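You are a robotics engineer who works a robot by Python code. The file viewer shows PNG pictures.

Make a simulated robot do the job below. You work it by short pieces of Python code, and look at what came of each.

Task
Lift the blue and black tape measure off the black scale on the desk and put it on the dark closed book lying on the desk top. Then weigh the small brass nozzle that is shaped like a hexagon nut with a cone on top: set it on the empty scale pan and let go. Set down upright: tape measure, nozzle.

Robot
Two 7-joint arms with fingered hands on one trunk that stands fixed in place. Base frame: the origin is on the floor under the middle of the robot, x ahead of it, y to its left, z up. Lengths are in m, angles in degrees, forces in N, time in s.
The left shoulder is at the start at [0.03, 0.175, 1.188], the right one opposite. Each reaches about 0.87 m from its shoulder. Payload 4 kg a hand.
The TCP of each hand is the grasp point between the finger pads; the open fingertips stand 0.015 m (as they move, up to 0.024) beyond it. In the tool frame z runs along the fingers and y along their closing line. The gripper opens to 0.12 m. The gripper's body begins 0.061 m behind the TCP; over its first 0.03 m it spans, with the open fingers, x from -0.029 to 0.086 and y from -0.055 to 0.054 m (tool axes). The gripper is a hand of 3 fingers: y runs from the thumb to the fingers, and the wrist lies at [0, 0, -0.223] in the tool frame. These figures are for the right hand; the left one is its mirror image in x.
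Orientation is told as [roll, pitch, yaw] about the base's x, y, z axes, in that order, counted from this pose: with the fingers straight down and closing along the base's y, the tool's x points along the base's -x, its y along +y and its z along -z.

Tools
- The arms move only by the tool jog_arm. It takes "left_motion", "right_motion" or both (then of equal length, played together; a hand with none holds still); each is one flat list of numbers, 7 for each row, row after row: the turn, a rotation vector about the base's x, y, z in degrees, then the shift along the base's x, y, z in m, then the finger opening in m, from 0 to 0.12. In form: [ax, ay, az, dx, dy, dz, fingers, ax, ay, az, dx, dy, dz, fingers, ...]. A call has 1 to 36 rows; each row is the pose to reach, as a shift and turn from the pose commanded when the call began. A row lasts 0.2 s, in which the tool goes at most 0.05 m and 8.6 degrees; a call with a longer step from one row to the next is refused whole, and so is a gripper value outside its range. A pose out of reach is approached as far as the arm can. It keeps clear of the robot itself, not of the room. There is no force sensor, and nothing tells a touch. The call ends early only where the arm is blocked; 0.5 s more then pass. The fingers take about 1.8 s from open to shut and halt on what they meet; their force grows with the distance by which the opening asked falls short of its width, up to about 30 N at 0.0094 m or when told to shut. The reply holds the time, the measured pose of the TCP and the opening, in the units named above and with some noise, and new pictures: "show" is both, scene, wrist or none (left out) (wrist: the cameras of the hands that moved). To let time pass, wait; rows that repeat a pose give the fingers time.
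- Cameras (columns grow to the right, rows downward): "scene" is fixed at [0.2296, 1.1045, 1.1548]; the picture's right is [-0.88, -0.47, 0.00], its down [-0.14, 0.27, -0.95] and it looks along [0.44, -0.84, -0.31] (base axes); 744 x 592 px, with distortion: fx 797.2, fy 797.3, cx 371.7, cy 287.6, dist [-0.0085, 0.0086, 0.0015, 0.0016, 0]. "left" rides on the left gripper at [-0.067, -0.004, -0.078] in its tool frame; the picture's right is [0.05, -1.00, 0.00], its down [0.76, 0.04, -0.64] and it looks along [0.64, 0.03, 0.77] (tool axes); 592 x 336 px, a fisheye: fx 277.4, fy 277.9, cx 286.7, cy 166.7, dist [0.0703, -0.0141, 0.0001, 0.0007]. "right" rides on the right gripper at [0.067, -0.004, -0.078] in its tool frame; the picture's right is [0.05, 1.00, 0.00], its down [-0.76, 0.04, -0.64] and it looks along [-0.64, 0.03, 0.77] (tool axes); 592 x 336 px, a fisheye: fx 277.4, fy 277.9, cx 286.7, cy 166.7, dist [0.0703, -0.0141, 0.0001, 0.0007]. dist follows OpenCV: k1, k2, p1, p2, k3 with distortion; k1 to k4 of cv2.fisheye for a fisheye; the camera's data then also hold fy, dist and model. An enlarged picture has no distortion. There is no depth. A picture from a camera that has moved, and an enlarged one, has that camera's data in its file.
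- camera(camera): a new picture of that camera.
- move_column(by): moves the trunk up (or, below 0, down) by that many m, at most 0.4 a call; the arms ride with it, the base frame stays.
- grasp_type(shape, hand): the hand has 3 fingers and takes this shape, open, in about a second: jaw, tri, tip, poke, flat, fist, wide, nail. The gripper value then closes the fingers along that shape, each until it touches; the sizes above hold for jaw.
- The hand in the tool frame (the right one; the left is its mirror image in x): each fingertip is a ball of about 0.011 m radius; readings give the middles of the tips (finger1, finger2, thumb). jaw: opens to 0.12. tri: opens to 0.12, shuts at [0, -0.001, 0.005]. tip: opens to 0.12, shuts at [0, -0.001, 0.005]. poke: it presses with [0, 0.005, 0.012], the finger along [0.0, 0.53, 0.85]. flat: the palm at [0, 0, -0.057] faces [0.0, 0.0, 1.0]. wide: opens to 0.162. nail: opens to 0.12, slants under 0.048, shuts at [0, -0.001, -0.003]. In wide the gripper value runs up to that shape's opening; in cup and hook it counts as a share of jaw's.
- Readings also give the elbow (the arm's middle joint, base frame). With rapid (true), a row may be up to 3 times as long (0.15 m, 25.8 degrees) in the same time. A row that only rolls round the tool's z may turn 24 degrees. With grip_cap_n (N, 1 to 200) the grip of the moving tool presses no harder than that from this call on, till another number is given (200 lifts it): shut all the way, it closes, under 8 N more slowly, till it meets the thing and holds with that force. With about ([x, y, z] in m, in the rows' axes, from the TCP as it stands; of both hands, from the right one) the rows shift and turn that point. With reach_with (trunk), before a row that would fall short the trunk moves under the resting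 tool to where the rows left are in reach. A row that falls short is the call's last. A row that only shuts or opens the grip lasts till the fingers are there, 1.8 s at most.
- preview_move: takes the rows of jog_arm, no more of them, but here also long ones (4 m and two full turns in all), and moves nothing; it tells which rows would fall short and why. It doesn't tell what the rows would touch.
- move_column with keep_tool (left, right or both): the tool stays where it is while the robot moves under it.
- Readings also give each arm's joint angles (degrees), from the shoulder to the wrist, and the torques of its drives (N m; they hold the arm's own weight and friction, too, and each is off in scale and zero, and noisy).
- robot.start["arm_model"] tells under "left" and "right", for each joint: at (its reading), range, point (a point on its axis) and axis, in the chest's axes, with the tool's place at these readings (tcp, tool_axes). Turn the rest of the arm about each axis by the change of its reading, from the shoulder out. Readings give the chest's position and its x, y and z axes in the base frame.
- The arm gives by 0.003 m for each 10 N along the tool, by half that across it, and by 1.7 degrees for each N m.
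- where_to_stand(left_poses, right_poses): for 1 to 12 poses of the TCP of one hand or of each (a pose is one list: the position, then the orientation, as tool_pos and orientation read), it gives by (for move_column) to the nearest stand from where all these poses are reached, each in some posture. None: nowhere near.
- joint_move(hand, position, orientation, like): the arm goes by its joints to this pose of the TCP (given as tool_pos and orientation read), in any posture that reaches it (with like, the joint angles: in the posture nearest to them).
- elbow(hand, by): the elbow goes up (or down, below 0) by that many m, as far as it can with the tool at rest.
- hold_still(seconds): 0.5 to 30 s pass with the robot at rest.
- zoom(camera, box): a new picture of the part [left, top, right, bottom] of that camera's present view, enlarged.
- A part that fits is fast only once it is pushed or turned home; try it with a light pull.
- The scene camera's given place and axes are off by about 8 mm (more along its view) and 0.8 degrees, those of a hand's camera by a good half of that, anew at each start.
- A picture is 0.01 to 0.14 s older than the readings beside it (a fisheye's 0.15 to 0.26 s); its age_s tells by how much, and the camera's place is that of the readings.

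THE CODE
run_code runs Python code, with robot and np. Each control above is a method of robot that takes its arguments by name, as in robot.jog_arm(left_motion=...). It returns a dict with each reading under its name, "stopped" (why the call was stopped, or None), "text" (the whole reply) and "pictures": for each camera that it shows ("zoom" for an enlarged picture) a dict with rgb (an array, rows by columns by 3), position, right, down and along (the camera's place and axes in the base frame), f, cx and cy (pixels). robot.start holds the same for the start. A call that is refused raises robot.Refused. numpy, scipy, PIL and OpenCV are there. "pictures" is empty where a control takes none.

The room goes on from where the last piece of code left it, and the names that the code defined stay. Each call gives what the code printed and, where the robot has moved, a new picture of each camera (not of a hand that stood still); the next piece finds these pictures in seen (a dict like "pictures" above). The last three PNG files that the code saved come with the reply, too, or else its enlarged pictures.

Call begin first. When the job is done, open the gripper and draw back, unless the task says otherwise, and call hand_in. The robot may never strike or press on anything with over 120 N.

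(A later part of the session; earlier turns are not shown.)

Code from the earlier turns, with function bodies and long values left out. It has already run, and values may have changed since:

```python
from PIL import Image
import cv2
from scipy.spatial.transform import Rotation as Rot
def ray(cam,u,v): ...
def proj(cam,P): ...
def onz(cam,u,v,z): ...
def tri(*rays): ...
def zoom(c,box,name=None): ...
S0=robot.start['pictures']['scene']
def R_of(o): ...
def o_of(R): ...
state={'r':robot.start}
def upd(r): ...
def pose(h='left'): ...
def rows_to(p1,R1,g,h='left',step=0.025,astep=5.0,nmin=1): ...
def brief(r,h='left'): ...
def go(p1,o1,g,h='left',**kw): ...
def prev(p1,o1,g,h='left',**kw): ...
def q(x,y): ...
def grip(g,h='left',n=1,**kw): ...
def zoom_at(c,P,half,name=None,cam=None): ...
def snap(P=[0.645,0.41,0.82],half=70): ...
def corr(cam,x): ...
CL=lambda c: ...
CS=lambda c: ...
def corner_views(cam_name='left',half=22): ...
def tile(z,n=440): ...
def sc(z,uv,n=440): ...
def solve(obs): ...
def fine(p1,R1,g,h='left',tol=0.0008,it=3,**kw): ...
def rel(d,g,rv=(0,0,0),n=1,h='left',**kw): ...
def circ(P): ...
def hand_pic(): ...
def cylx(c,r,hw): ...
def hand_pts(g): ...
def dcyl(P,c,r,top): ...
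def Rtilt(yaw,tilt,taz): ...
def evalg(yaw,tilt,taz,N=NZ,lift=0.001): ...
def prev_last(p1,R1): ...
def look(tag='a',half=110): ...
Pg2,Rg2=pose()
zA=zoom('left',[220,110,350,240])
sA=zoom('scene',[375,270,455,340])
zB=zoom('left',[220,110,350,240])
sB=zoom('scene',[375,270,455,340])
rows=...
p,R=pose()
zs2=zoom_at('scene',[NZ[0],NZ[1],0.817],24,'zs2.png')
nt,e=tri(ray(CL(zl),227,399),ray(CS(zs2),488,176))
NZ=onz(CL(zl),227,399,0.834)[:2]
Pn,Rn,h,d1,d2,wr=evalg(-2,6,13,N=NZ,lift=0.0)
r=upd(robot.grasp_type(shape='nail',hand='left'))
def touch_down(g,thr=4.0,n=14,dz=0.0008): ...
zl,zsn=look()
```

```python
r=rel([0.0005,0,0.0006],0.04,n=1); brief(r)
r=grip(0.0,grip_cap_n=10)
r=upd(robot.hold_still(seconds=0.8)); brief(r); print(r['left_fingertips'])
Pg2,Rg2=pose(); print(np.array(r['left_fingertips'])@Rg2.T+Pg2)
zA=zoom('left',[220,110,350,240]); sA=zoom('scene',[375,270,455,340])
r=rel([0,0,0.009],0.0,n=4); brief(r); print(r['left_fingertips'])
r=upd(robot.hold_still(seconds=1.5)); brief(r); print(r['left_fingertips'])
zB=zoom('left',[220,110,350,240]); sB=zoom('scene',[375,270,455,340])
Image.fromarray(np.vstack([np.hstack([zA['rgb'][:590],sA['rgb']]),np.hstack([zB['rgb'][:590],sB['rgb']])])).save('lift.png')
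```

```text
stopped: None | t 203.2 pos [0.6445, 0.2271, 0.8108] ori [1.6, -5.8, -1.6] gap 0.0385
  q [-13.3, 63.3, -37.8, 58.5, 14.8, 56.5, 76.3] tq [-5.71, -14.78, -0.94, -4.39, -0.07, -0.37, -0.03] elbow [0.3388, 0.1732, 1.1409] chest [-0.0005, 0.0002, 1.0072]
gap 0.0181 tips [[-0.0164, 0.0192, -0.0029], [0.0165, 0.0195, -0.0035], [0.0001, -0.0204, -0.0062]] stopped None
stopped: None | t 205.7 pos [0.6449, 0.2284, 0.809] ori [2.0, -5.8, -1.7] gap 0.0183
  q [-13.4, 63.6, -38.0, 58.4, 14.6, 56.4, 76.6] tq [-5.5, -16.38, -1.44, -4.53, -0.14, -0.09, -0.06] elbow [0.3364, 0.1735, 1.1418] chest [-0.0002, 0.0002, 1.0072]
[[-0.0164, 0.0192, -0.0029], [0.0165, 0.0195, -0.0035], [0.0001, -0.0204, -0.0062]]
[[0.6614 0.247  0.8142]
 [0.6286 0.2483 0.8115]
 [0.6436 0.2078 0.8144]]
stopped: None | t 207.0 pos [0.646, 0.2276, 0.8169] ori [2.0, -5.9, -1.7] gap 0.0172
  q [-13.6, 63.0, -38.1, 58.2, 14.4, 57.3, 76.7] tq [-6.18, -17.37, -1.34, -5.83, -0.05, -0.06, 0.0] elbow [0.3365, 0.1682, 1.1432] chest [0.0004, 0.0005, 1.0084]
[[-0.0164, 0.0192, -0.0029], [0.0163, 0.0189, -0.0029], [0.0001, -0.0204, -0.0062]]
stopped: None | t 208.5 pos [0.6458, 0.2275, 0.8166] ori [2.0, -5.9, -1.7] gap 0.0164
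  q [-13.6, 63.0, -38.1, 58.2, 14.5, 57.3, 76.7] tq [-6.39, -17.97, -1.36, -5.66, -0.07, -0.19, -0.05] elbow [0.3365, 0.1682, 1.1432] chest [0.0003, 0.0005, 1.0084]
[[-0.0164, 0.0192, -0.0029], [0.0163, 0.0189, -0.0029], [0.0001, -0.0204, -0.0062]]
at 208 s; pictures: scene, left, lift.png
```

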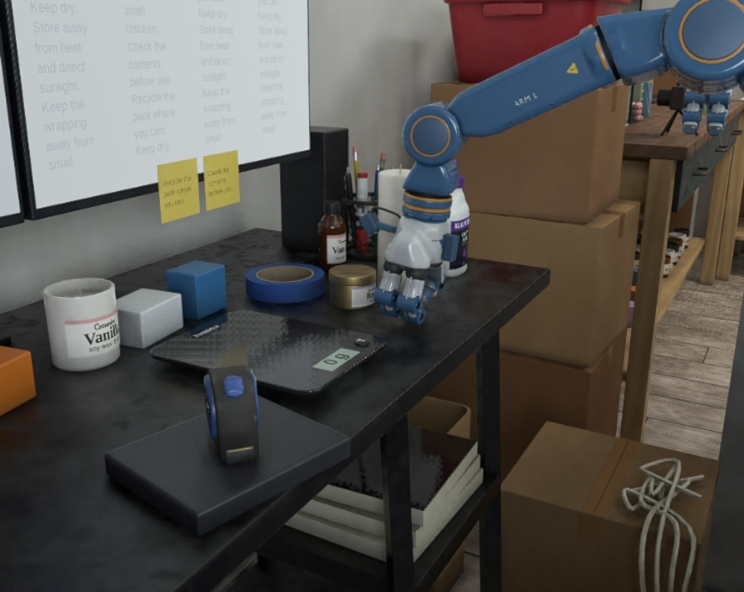

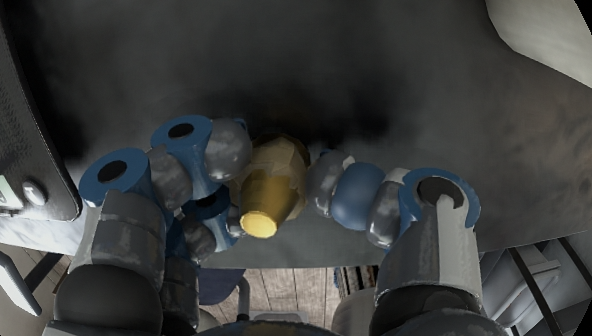

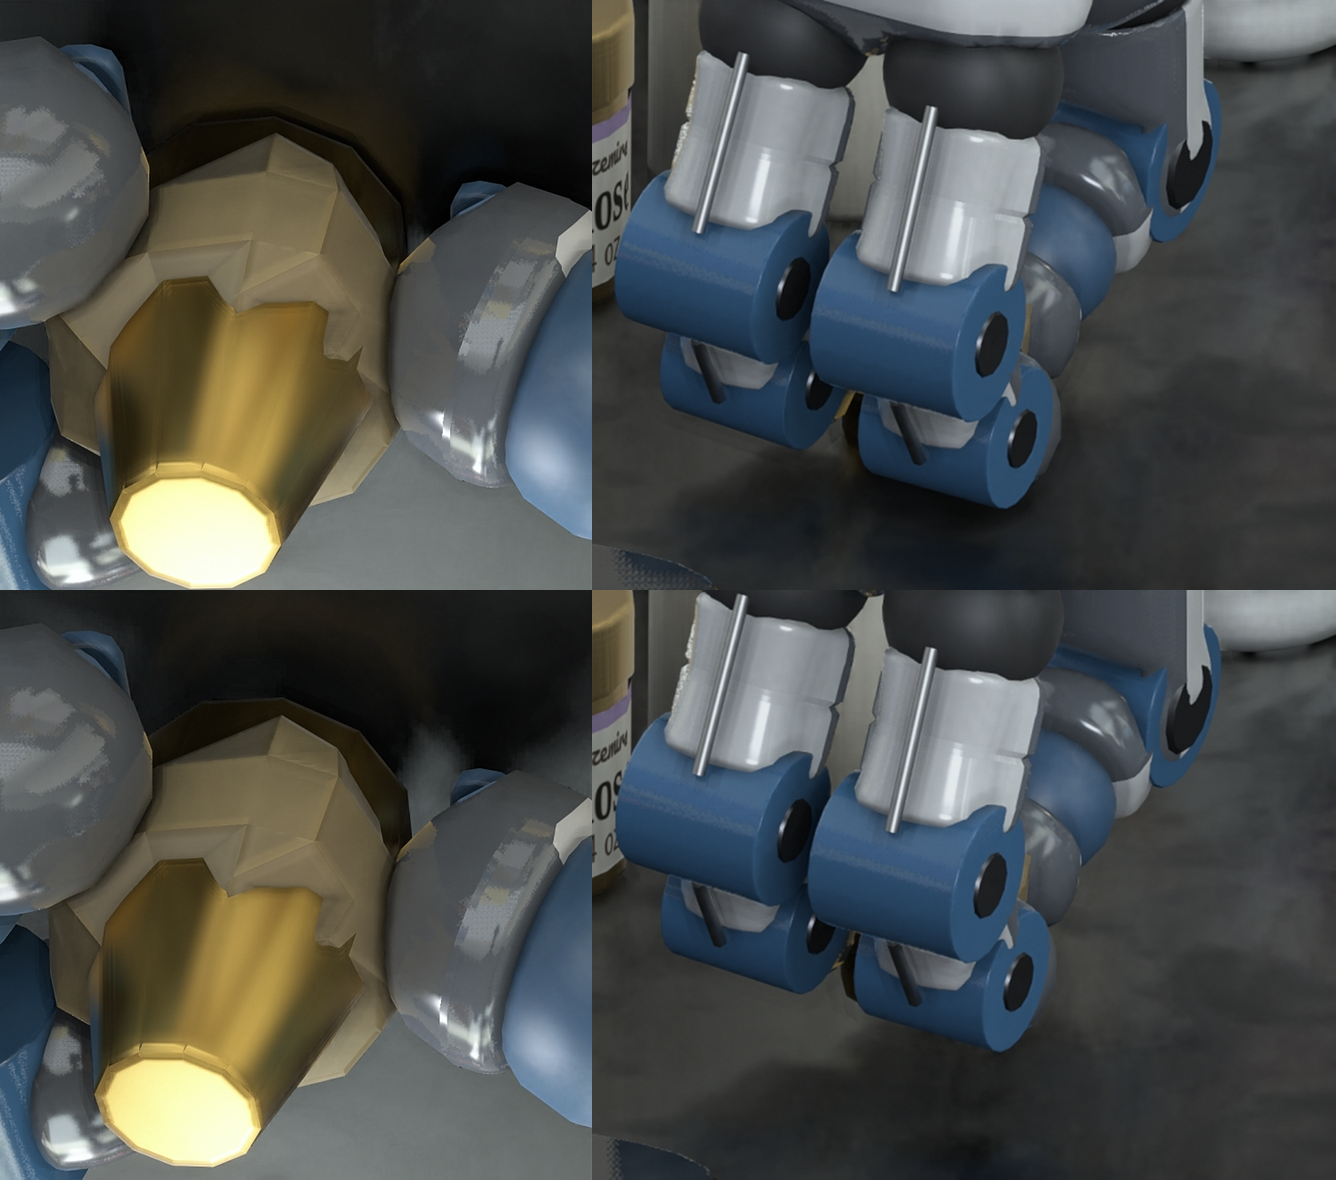

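```python
def topc(z):
    im=z['rgb'].astype(int); m=((im[...,0]>235)&(im[...,1]>215)&(im[...,0]-im[...,2]>-5)).astype(np.uint8)
    n,lab,st,ce=cv2.connectedComponentsWithStats(m); k=1+np.argmax(st[1:,4]); return ce[k],st[k]
print(topc(zA),topc(zB))
zs_=[]
for i in range(2):
    r=upd(robot.hold_still(seconds=2.0)); z=zoom('left',[220,110,350,240]); zs_.append(z); print(r['clock'],r['left_finger_gap'],topc(z))
Image.fromarray(np.hstack([zB['rgb']]+[z['rgb'] for z in zs_])).save('creep.png')
for x,y,tilt in ((0.68,0.39,13),(0.685,0.395,15),(0.69,0.40,16.5)):
    az=np.degrees(np.arctan2(y-0.175,x-0.03)); R=Rtilt(az-15,tilt,az); P=np.array([x,y,0.83]); w=P-0.223*R[:,2]
    print(x,y,tilt,'reach %.3f'%np.linalg.norm(w-[0.03,0.175,1.008]),prev_last(P,R)[:200])
```

```text
(array([197.7566, 533.3038]), array([  121,   479,   157,   109, 12792], dtype=int32)) (array([181.5336, 522.5104]), array([  107,   471,   153,   105, 11667], dtype=int32))
210.5 0.0164 (array([182.1957, 522.5844]), array([  109,   471,   151,   105, 11233], dtype=int32))
212.5 0.0152 (array([212.0856, 511.9628]), array([ 139,  462,  148,  101, 7256], dtype=int32))
0.68 0.39 13 reach 0.636 every row is in reach
0.685 0.395 15 reach 0.634 every row is in reach
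0.69 0.4 16.5 reach 0.635 every row is in reach
at 212 s; pictures: scene, creep.png
```

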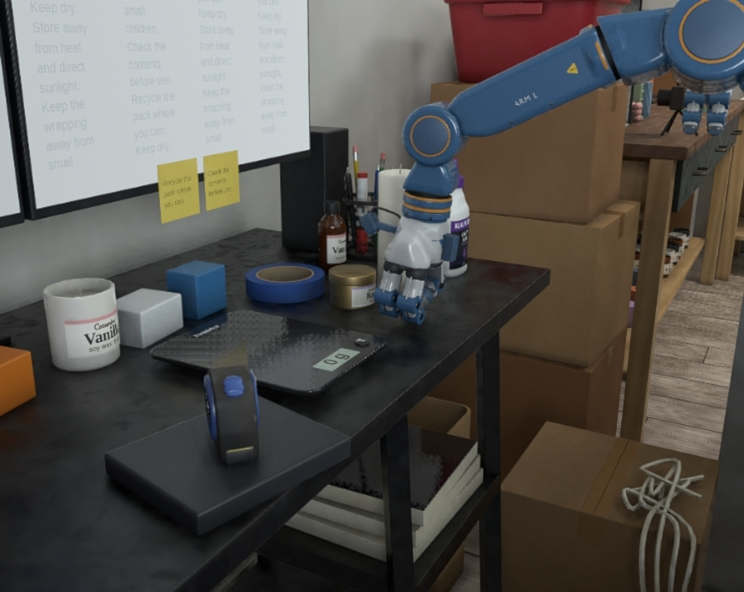

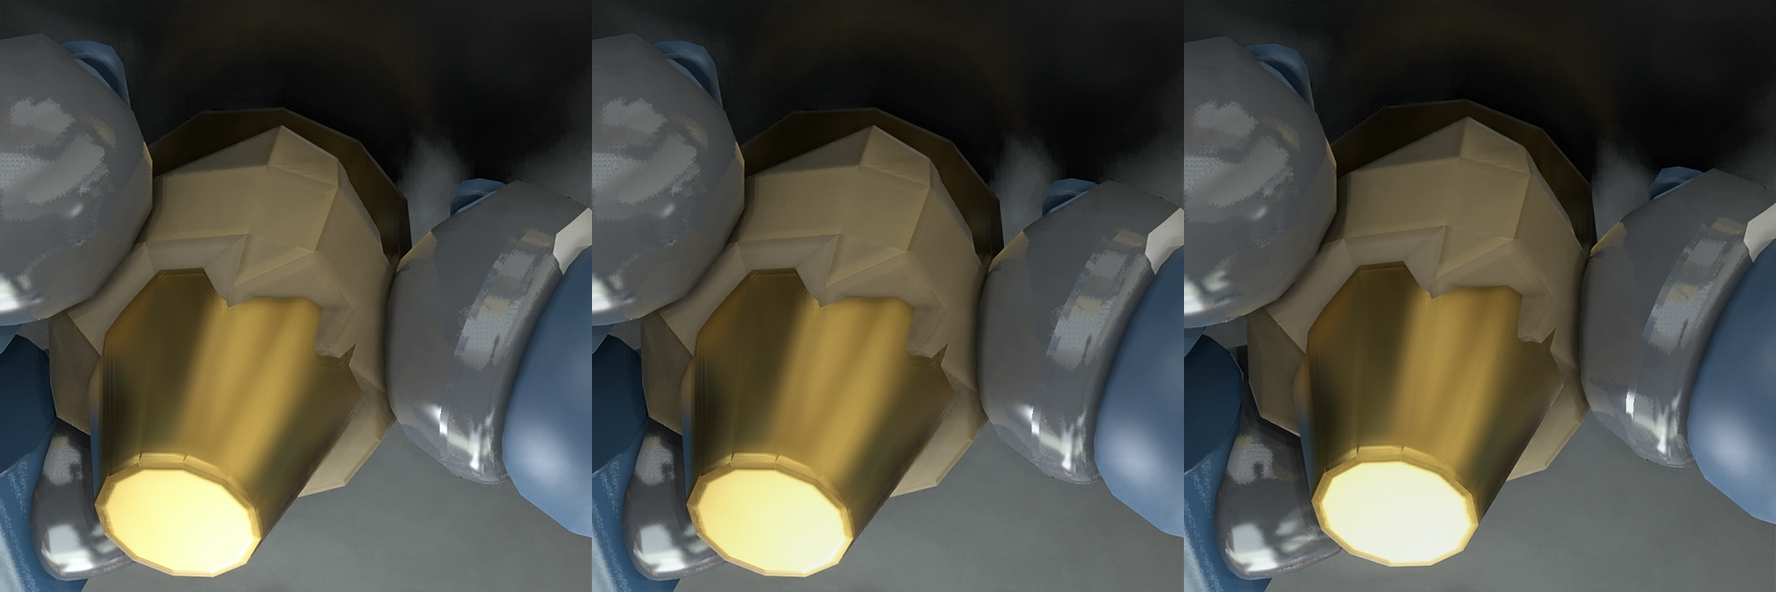

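```python
zs_=[]
for i in range(6):
    r=upd(robot.hold_still(seconds=1.0)); z=zoom('left',[220,110,350,240]); zs_.append(z); print(r['clock'],r['left_finger_gap'],r['left_fingertips'],r['left_tool_pos'],r['left_joint torques'])
Image.fromarray(np.vstack([np.hstack([z['rgb'] for z in zs_[i:i+3]]) for i in (0,3)])).save('creep.png')
sB=zoom('scene',[375,280,455,345],'sb.png')
```

```text
213.5 0.0152 [[-0.0164, 0.0192, -0.0029], [0.0163, 0.0189, -0.0029], [-0.0008, -0.0209, -0.0044]] [0.6458, 0.2275, 0.8166] [-6.63, -17.8, -1.44, -5.55, -0.08, -0.14, -0.05]
214.5 0.0165 [[-0.0164, 0.0192, -0.0029], [0.0163, 0.0189, -0.0029], [0.0001, -0.0198, -0.005]] [0.6458, 0.2275, 0.8166] [-6.53, -17.87, -1.29, -5.66, -0.05, -0.18, -0.06]
215.5 0.0165 [[-0.0164, 0.0192, -0.0029], [0.0163, 0.0189, -0.0029], [0.0001, -0.0198, -0.005]] [0.6458, 0.2275, 0.8166] [-6.57, -17.97, -1.38, -5.61, -0.08, -0.16, -0.06]
216.5 0.0165 [[-0.0164, 0.0192, -0.0029], [0.0163, 0.0189, -0.0029], [0.0001, -0.0198, -0.005]] [0.6458, 0.2275, 0.8166] [-6.47, -17.82, -1.4, -5.58, -0.07, -0.17, -0.05]
217.5 0.0165 [[-0.0164, 0.0192, -0.0029], [0.0163, 0.0189, -0.0029], [0.0001, -0.0198, -0.005]] [0.6458, 0.2275, 0.8166] [-6.58, -17.89, -1.36, -5.6, -0.06, -0.15, -0.04]
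218.5 0.0165 [[-0.0164, 0.0192, -0.0029], [0.0163, 0.0189, -0.0029], [0.0001, -0.0198, -0.005]] [0.6458, 0.2275, 0.8166] [-6.59, -17.73, -1.29, -5.63, -0.07, -0.15, -0.05]
at 218 s; pictures: scene, creep.png, sb.png
```

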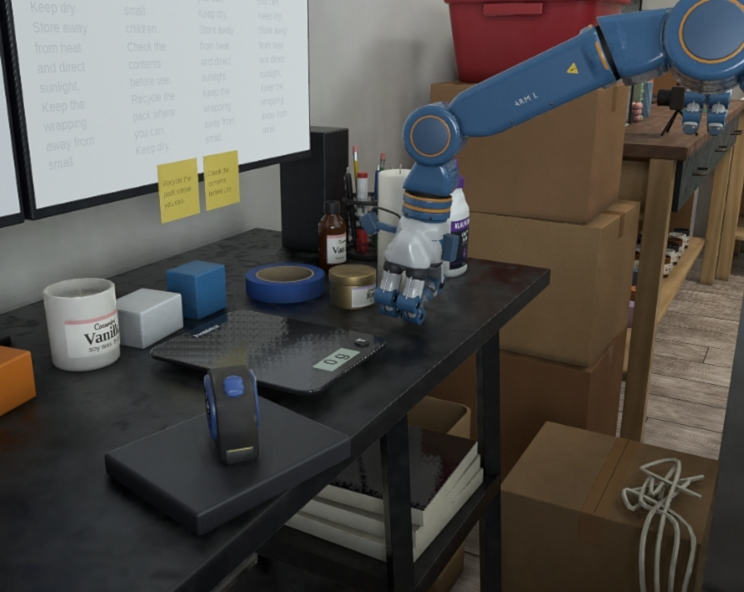

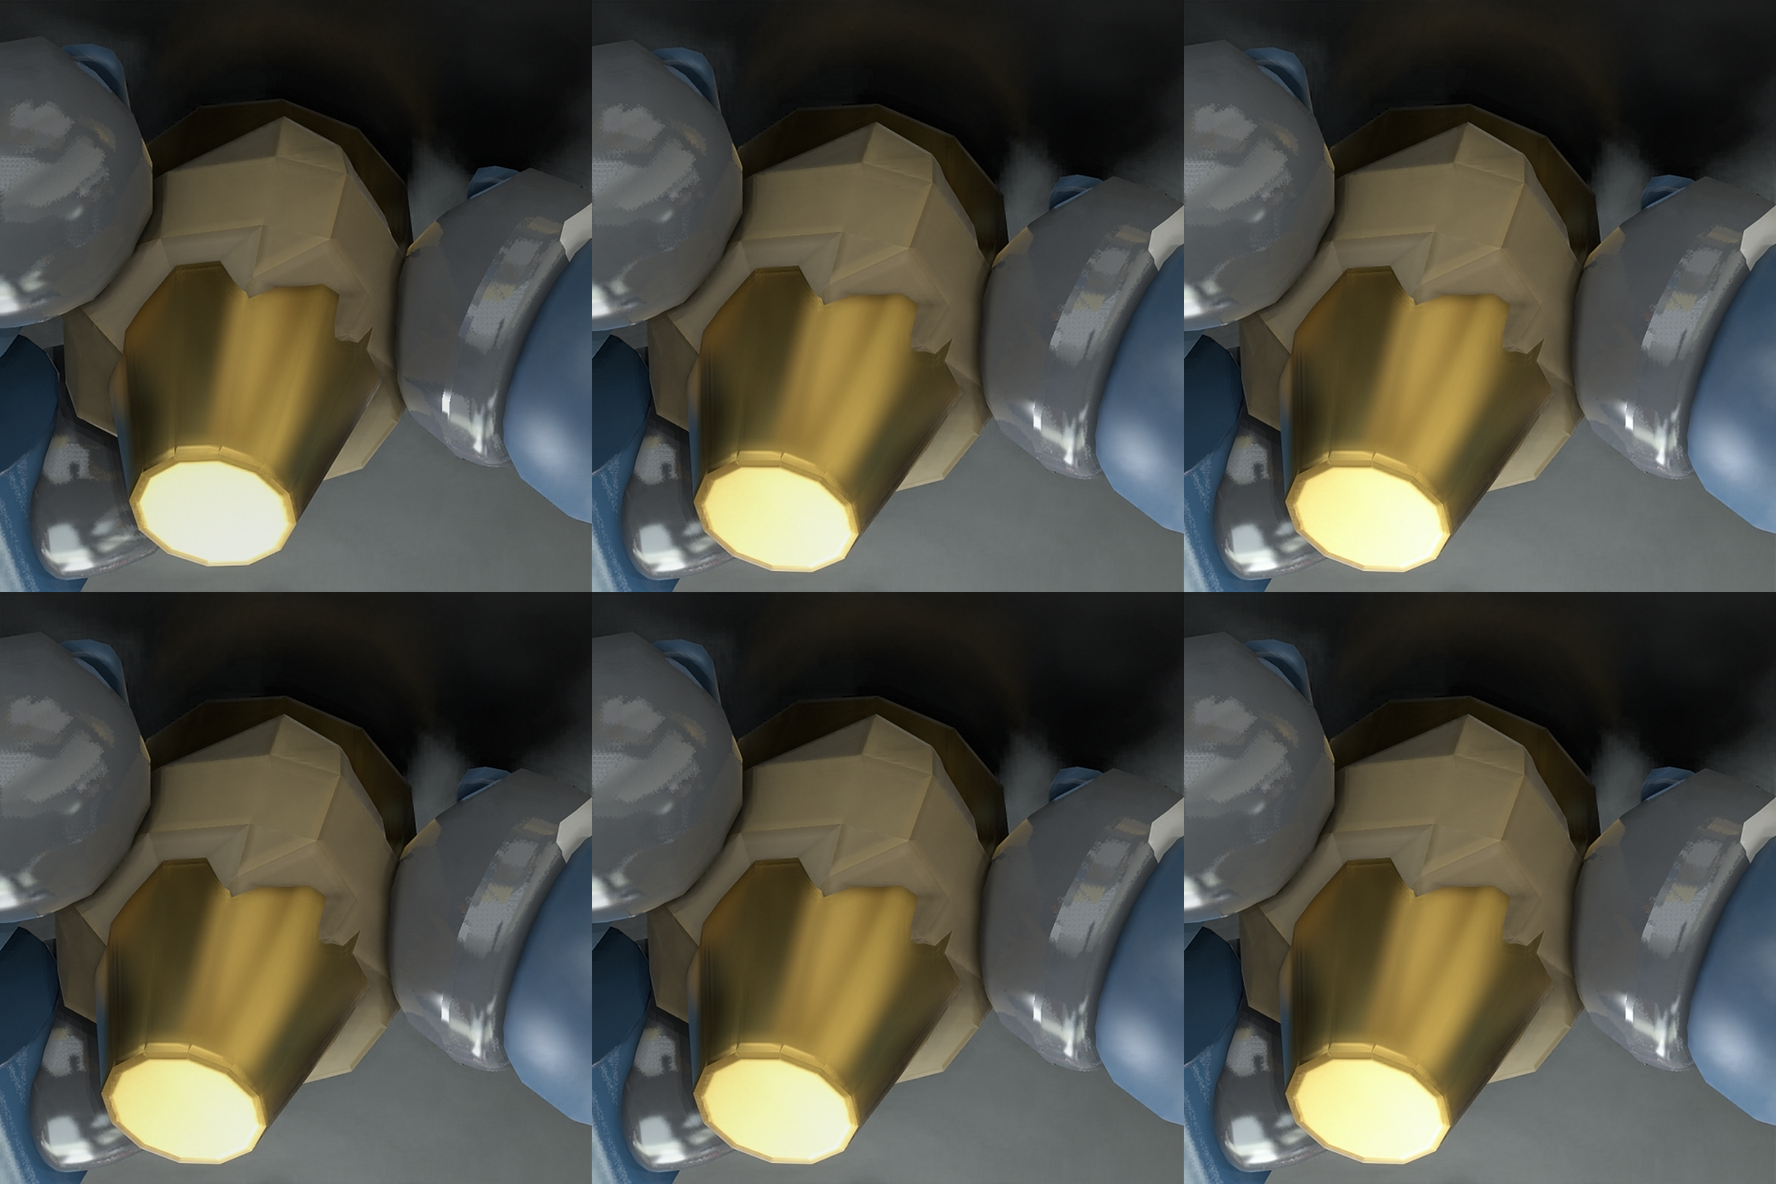

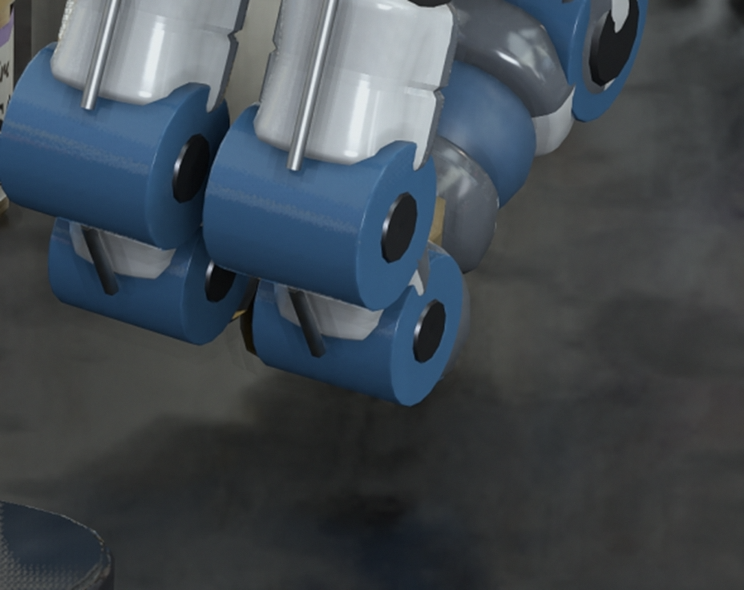

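```python
PL=np.array([0.684,0.392,0.8315]); az=18.4; RL=Rtilt(az-15,15,az)
p0,R0_=pose()
rvT=Rot.from_matrix(RL@R0_.T).as_rotvec(degrees=True)
rows=[]
def add(p,s): rows.extend([float(x) for x in list(rvT*s)+list(np.array(p)-p0)+[0.0]])
zT=0.848
for z in (0.820,0.827,0.835,0.842,0.847): add([p0[0],p0[1],z],0)
n=14
for i in range(1,n+1):
    s=0.5-0.5*np.cos(np.pi*i/n); add([p0[0]+(PL[0]-p0[0])*s,p0[1]+(PL[1]-p0[1])*s,zT],min(1,s*1.15))
for z in (0.846,0.843,0.840,0.838): add([PL[0],PL[1],z],1)
t=robot.preview_move(left_motion=rows)['text']; print(t)
if t.startswith('every'):
    r=upd(robot.jog_arm(left_motion=rows)); brief(r); print(r['left_fingertips'])
    zC=zoom('left',[220,110,350,240]); sC=zoom('scene',[270,275,400,385])
    Image.fromarray(np.hstack([zC['rgb'][:590],sC['rgb']])).save('over.png')
```

```text
every row is in reach
left fingertips at the last pose, as now bent (base frame): [[0.697, 0.412, 0.847], [0.666, 0.41, 0.839], [0.683, 0.372, 0.843]]
stopped: None | t 223.4 pos [0.6833, 0.3924, 0.8389] ori [3.8, -14.3, 2.6] gap 0.0165
  q [6.1, 66.3, -36.6, 34.3, 16.2, 62.1, 69.8] tq [-6.64, -19.53, -0.94, -6.15, 0.0, -0.36, -0.04] elbow [0.3435, 0.2612, 1.0902] chest [0.0005, 0.0006, 1.0084]
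[[-0.0164, 0.0192, -0.0029], [0.0163, 0.0189, -0.0029], [0.0001, -0.0198, -0.005]]
at 223 s; pictures: scene, left, over.png
```

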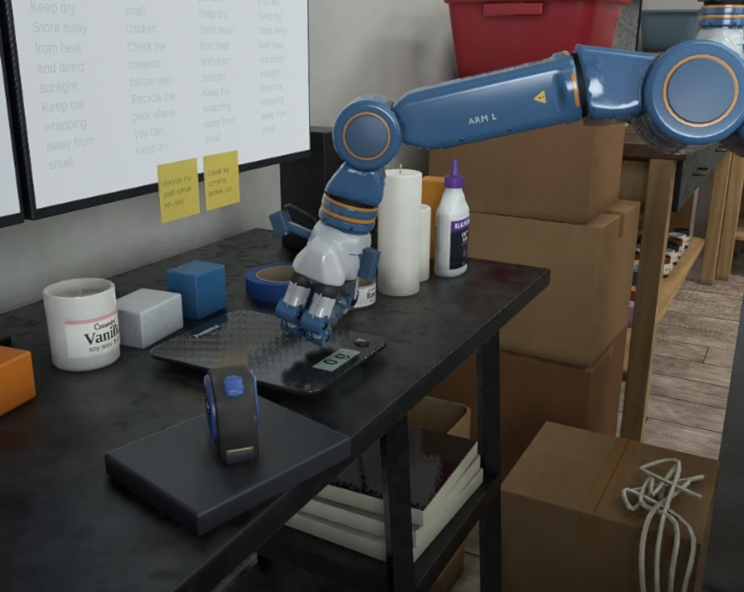

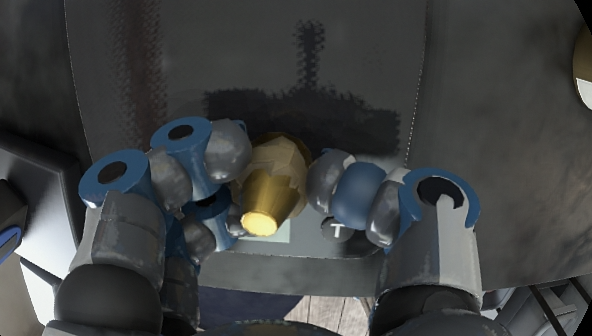

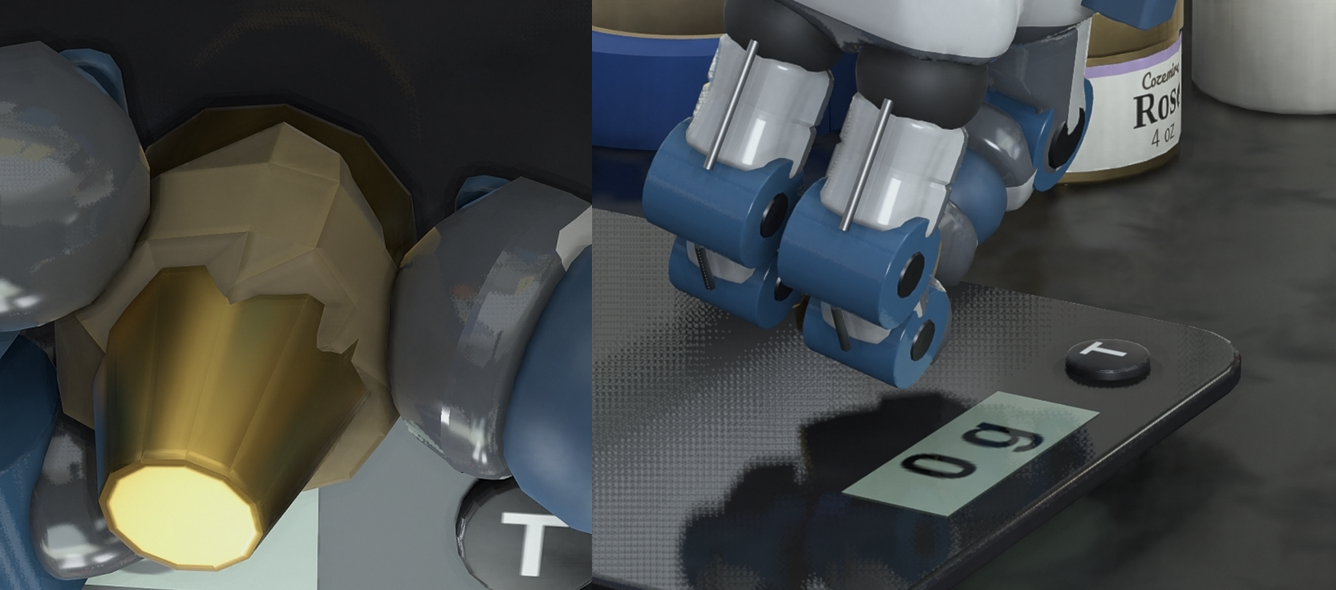

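```python
def disp():
    z=zoom('scene',[305,340,370,378]); c=CS(z)
    quad=proj(c,np.array([[0.6556,0.4506,0.818],[0.6556,0.3911,0.818],[0.6319,0.391,0.818],[0.632,0.4506,0.818]])).astype(np.float32)
    M=cv2.getPerspectiveTransform(quad,np.float32([[10,10],[210,10],[210,90],[10,90]]))
    return cv2.warpPerspective(z['rgb'],M,(220,100))
def ink(d):
    g=cv2.cvtColor(d,cv2.COLOR_RGB2GRAY)[22:78,25:195].astype(float); return g<0.45*np.percentile(g,70)
d0=disp(); ds=[d0]
for i in range(11):
    r=rel([0,0,-0.001],0.0,n=2); d=disp(); ds.append(d); ch=(ink(d)^ink(d0)).sum()
    print(r['left_tool_pos'],r['left_joint torques'],r['left_finger_gap'],ch,r['stopped'])
    if ch>500 or r['left_tool_pos'][2]<0.8295: break
Image.fromarray(np.vstack(ds)).save('disp.png')
zC=zoom('left',[220,110,350,240]); sC=zoom('scene',[270,275,400,385])
Image.fromarray(np.hstack([zC['rgb'][:590],sC['rgb']])).save('over.png')
```

```text
[0.6838, 0.3913, 0.8382] [-6.5, -19.54, -0.83, -6.28, -0.03, -0.37, -0.02] 0.0165 10 None
[0.6832, 0.3929, 0.8376] [-6.71, -20.0, -0.89, -5.91, 0.01, -0.43, -0.08] 0.0165 16 None
[0.683, 0.3928, 0.836] [-6.99, -19.64, -0.95, -5.92, -0.07, -0.42, -0.07] 0.0165 16 None
[0.6834, 0.3926, 0.8352] [-6.31, -19.32, -0.91, -6.39, -0.02, -0.32, -0.03] 0.0165 21 None
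[0.6846, 0.3921, 0.8342] [-6.46, -19.32, -0.86, -6.41, 0.0, -0.34, -0.03] 0.0165 25 None
[0.6826, 0.3925, 0.8338] [-6.55, -19.53, -0.89, -6.11, -0.02, -0.3, -0.04] 0.0165 37 None
[0.6836, 0.3916, 0.8327] [-7.02, -19.97, -1.14, -5.95, -0.08, -0.44, -0.04] 0.0165 38 None
[0.6834, 0.3941, 0.8322] [-6.31, -19.44, -0.96, -6.2, -0.04, -0.27, -0.04] 0.0165 40 None
[0.6845, 0.3923, 0.8312] [-6.29, -18.86, -0.89, -6.01, 0.01, -0.33, -0.04] 0.0167 3001 None
at 229 s; pictures: scene, left, disp.png, over.png
```

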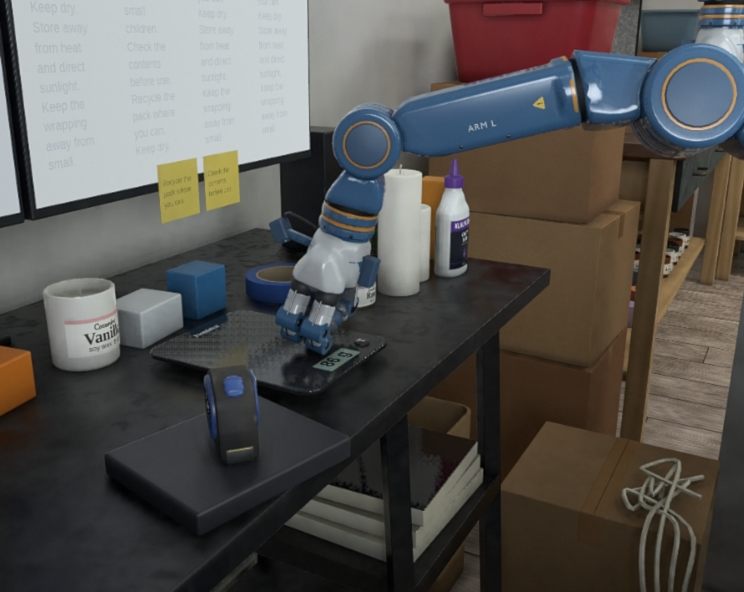

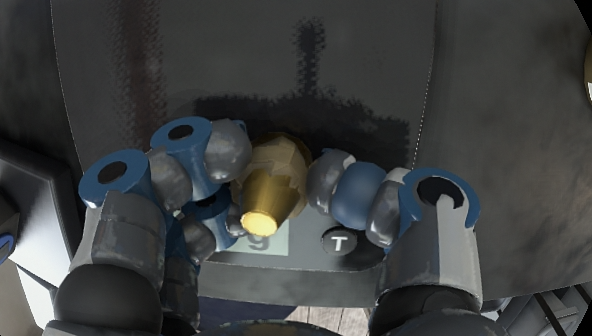

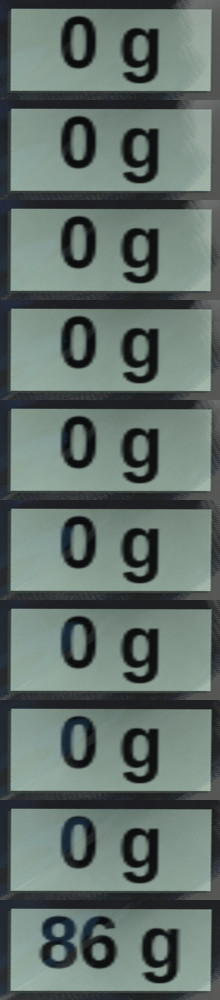

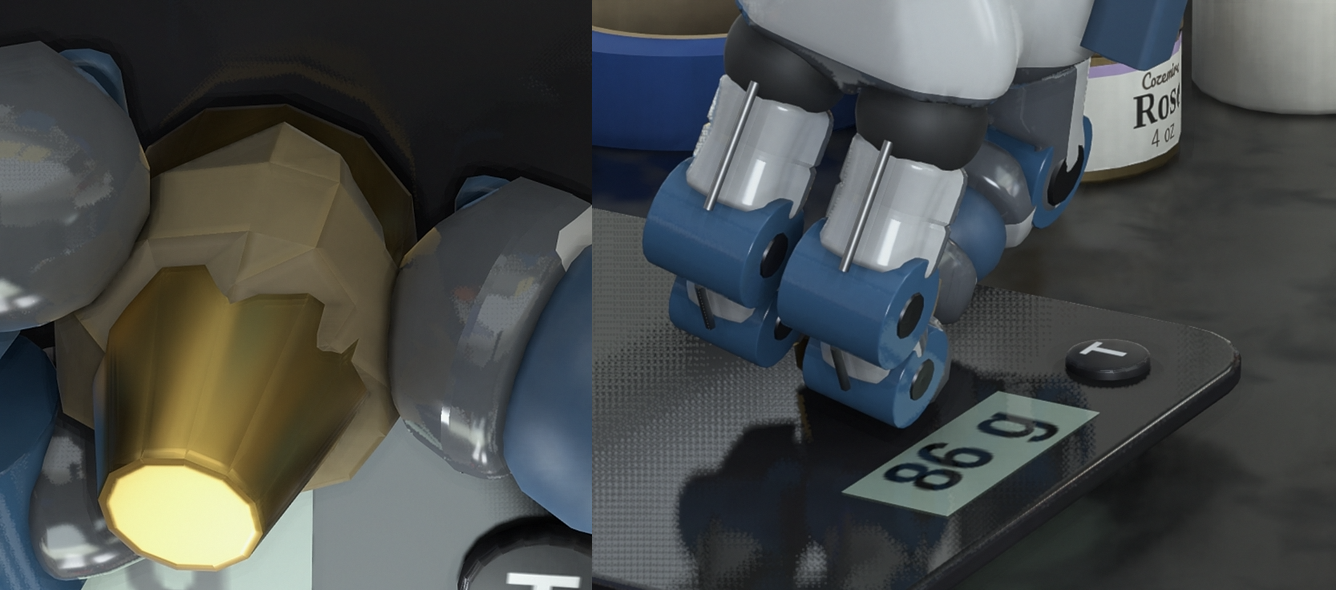

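```python
rows=[]
for g in (0.014,0.017,0.020,0.023,0.027,0.032,0.038,0.042,0.042): rows+=[0,0,0,0,0,0,g]
r=upd(robot.jog_arm(left_motion=rows)); brief(r); print(r['left_fingertips'])
upd(robot.hold_still(seconds=0.8))
zC=zoom('left',[180,70,390,280]); sC=zoom('scene',[270,275,400,385])
Image.fromarray(np.hstack([zC['rgb'][:590],sC['rgb']])).save('over.png')
```

```text
stopped: None | t 231.7 pos [0.6844, 0.3924, 0.8309] ori [4.0, -14.3, 2.5] gap 0.0412
  q [6.5, 67.1, -36.4, 34.2, 16.2, 61.3, 69.7] tq [-6.74, -19.33, -0.73, -5.92, -0.02, -0.27, -0.06] elbow [0.3444, 0.2645, 1.087] chest [0.0003, 0.0005, 1.0084]
[[-0.0152, 0.0308, -0.0025], [0.015, 0.0319, -0.002], [0.0006, -0.0327, -0.005]]
at 233 s; pictures: scene, left, over.png
```

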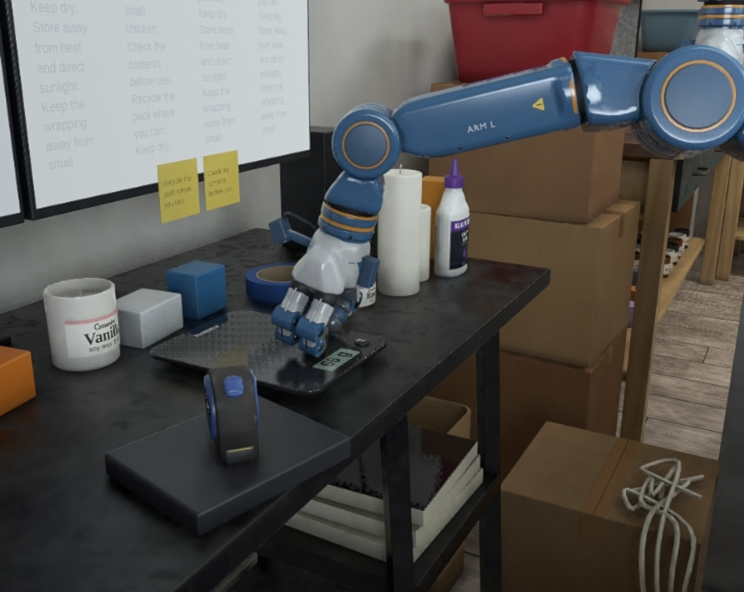

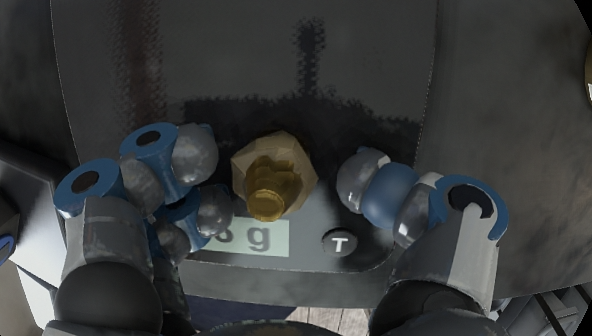

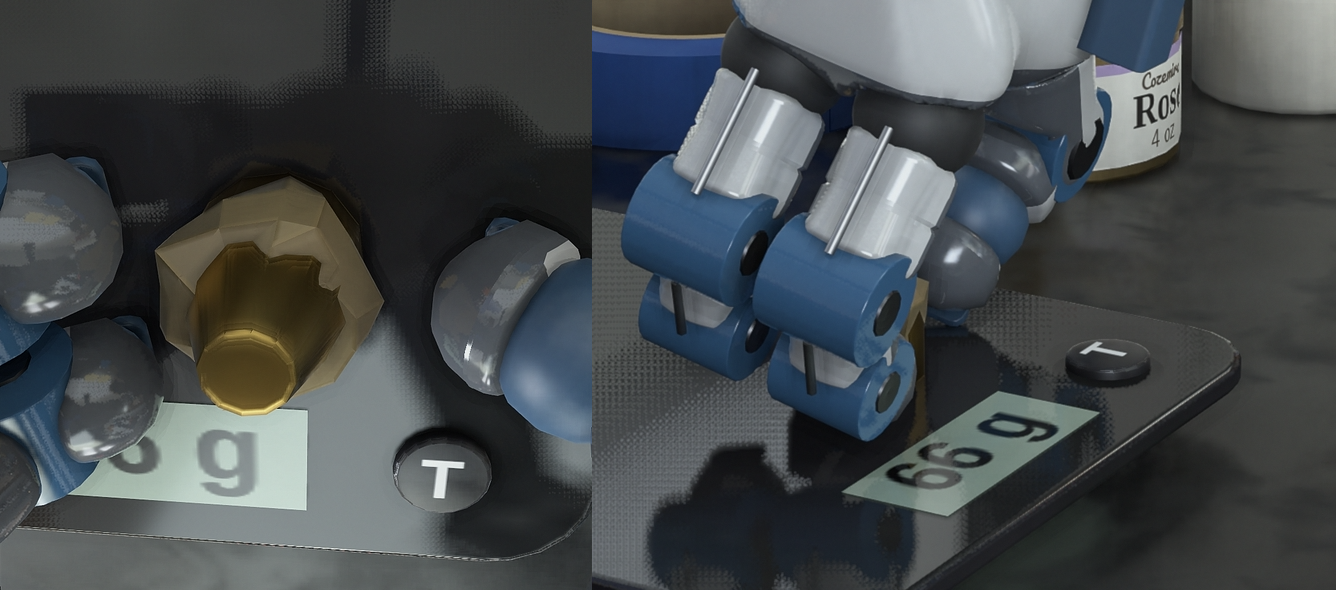

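```python
p,R=pose()
go(p-0.06*R[:,2]+[-0.003,0,0],R,0.042,step=0.008)
go([0.62,0.40,0.98],[0,-35,10],0.042,step=0.015)
r=upd(robot.grasp_type(shape='jaw',hand='left'))
upd(robot.hold_still(seconds=0.6))
Lz=robot.camera(camera='left')['pictures']['left']
Image.fromarray(Lz['rgb']).resize((1480,840),Image.LANCZOS).save('top.png')
go([0.40,0.40,1.04],[0,-15,0],0.12,step=0.02)
r=upd(robot.hold_still(seconds=2.0)); brief(r)
zf=zoom('scene',[130,270,420,500],'final.png')
Sf=robot.camera(camera='scene')['pictures']['scene']['rgb']
a=cv2.GaussianBlur(Sf,(5,5),0).astype(int); b=cv2.GaussianBlur(S0['rgb'],(5,5),0).astype(int)
Image.fromarray(np.clip(np.abs(a-b)*4,0,255).astype(np.uint8)).save('diff.png')
```

```text
stopped: None | t 234.6 pos [0.6657, 0.387, 0.8878] ori [4.0, -14.3, 2.5] gap 0.0416
  q [0.5, 58.3, -40.4, 44.1, 17.3, 62.1, 67.9] tq [-6.03, -17.52, -0.8, -6.18, -0.09, -0.28, -0.03] elbow [0.3284, 0.2517, 1.141] chest [0.0005, 0.0011, 1.0066]
stopped: None | t 236.4 pos [0.6197, 0.4013, 0.9797] ori [-0.4, -34.9, 10.2] gap 0.0416
  q [-10.2, 31.6, -40.8, 82.1, 19.3, 31.5, 62.7] tq [-5.14, -12.89, -0.22, -6.36, 0.05, -0.55, -0.03] elbow [0.2303, 0.2558, 1.2627] chest [0.0005, 0.0011, 1.0066]
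stopped: None | t 240.7 pos [0.4005, 0.3976, 1.0399] ori [0.0, -15.4, 0.1] gap 0.1196
  q [-31.0, -2.3, -51.1, 102.4, -17.1, 58.3, 73.3] tq [-2.46, -2.02, 2.74, -5.86, -0.06, -0.27, -0.04] elbow [0.0519, 0.3046, 1.3134] chest [0.0005, 0.0009, 1.0066]
stopped: None | t 242.7 pos [0.4007, 0.3978, 1.0399] ori [0.2, -15.2, 0.0] gap 0.1196
  q [-30.9, -2.2, -51.1, 102.3, -17.0, 58.3, 73.3] tq [-2.29, -1.92, 2.81, -5.68, 0.01, -0.35, -0.05] elbow [0.0502, 0.3071, 1.3139] chest [0.0004, 0.001, 1.0066]
at 243 s; pictures: scene, left, top.png, final.png, diff.png
```

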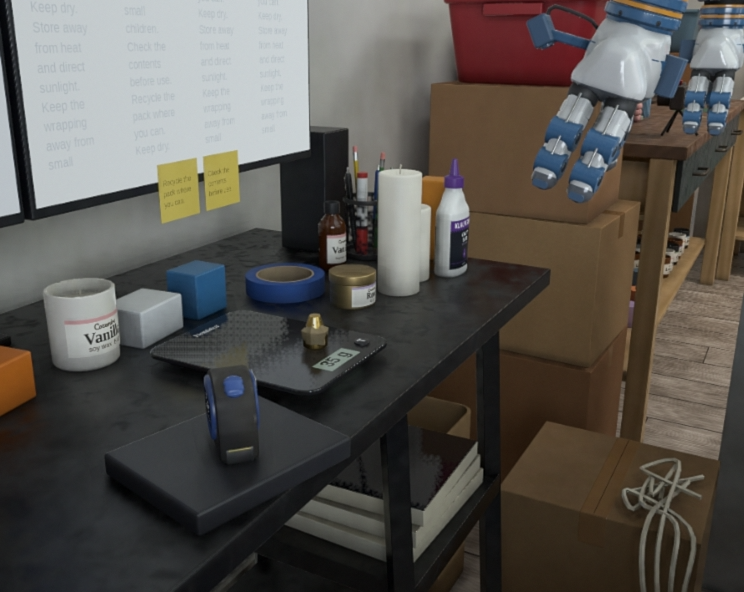

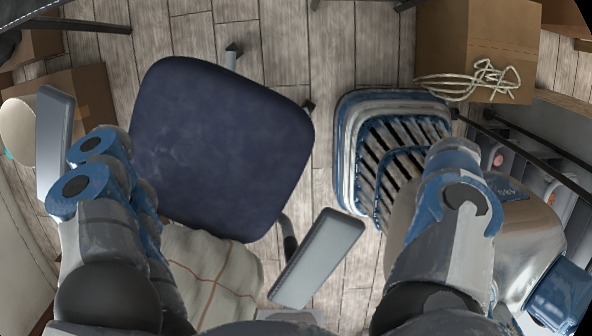

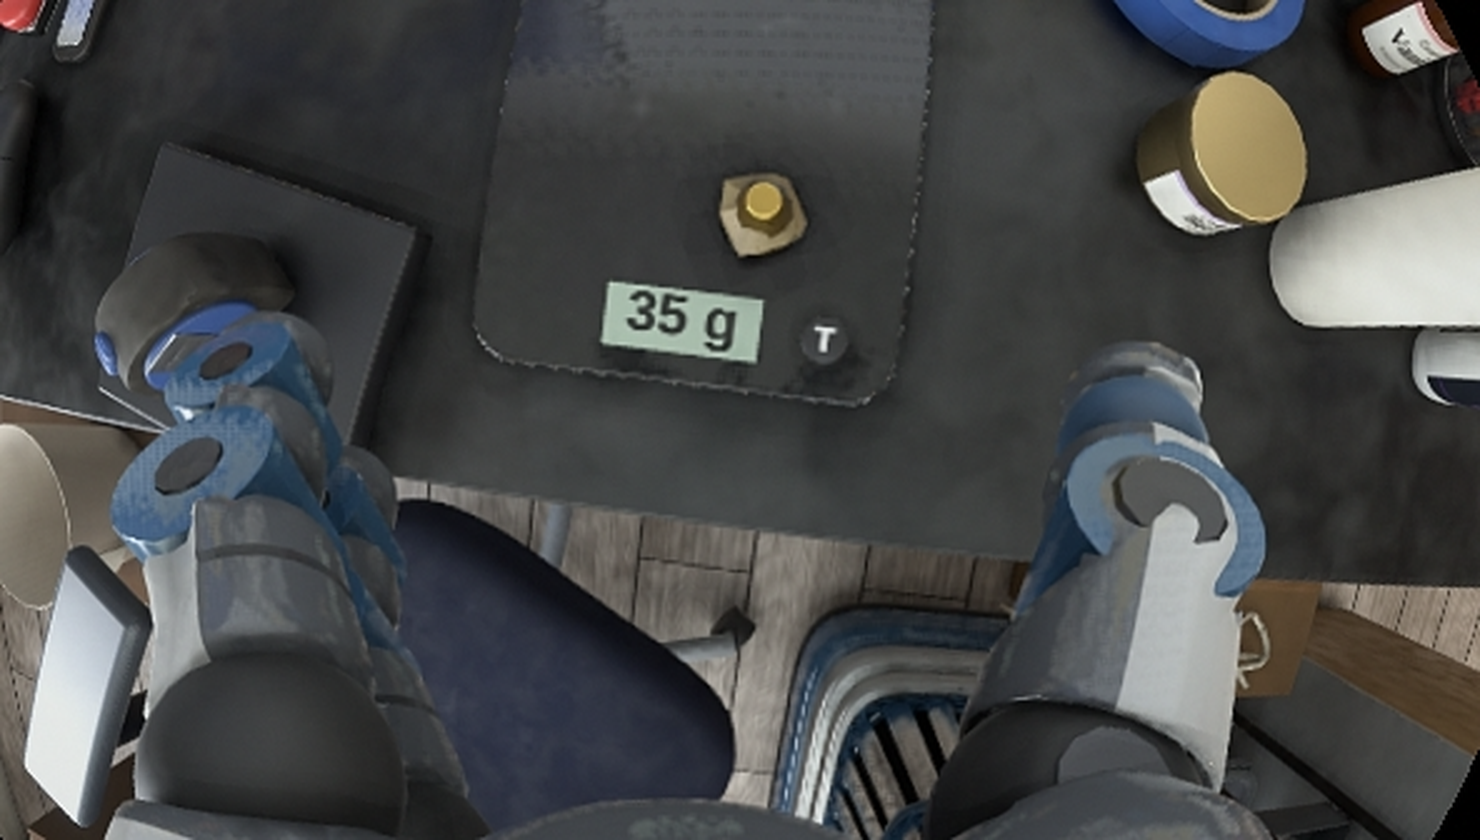

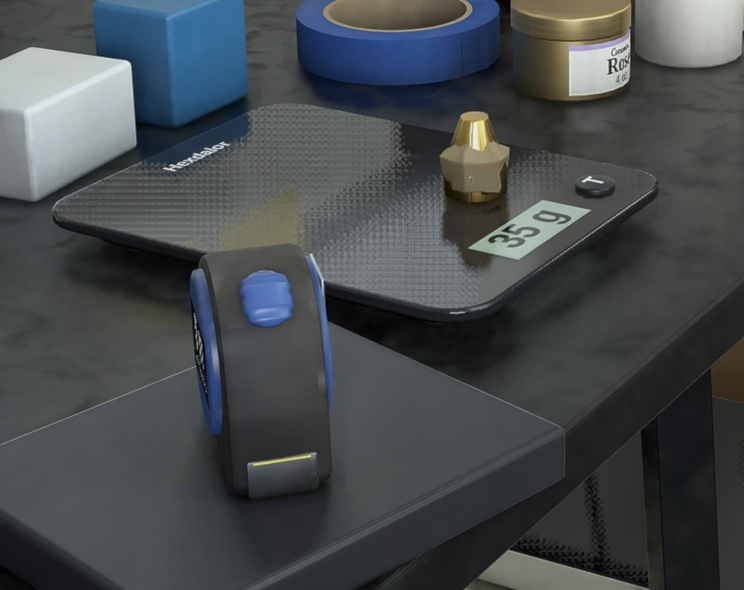

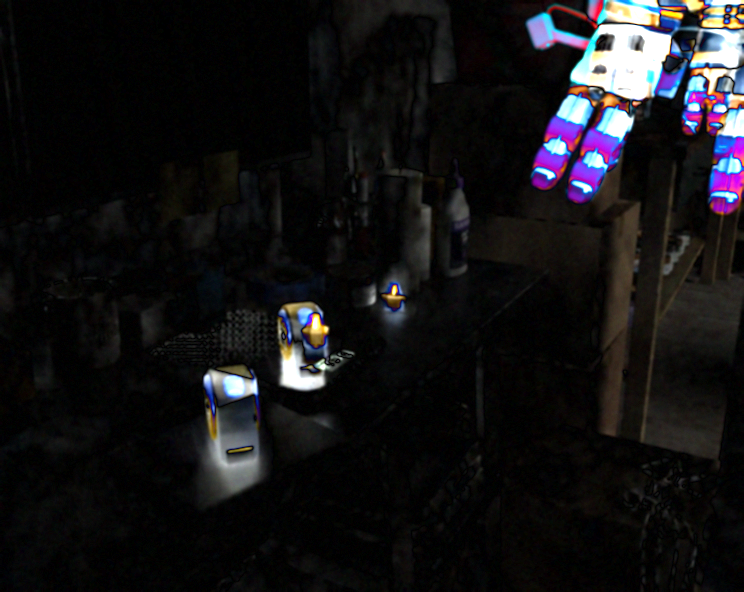

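Request:
hand_in()

```text
Handed in.
```

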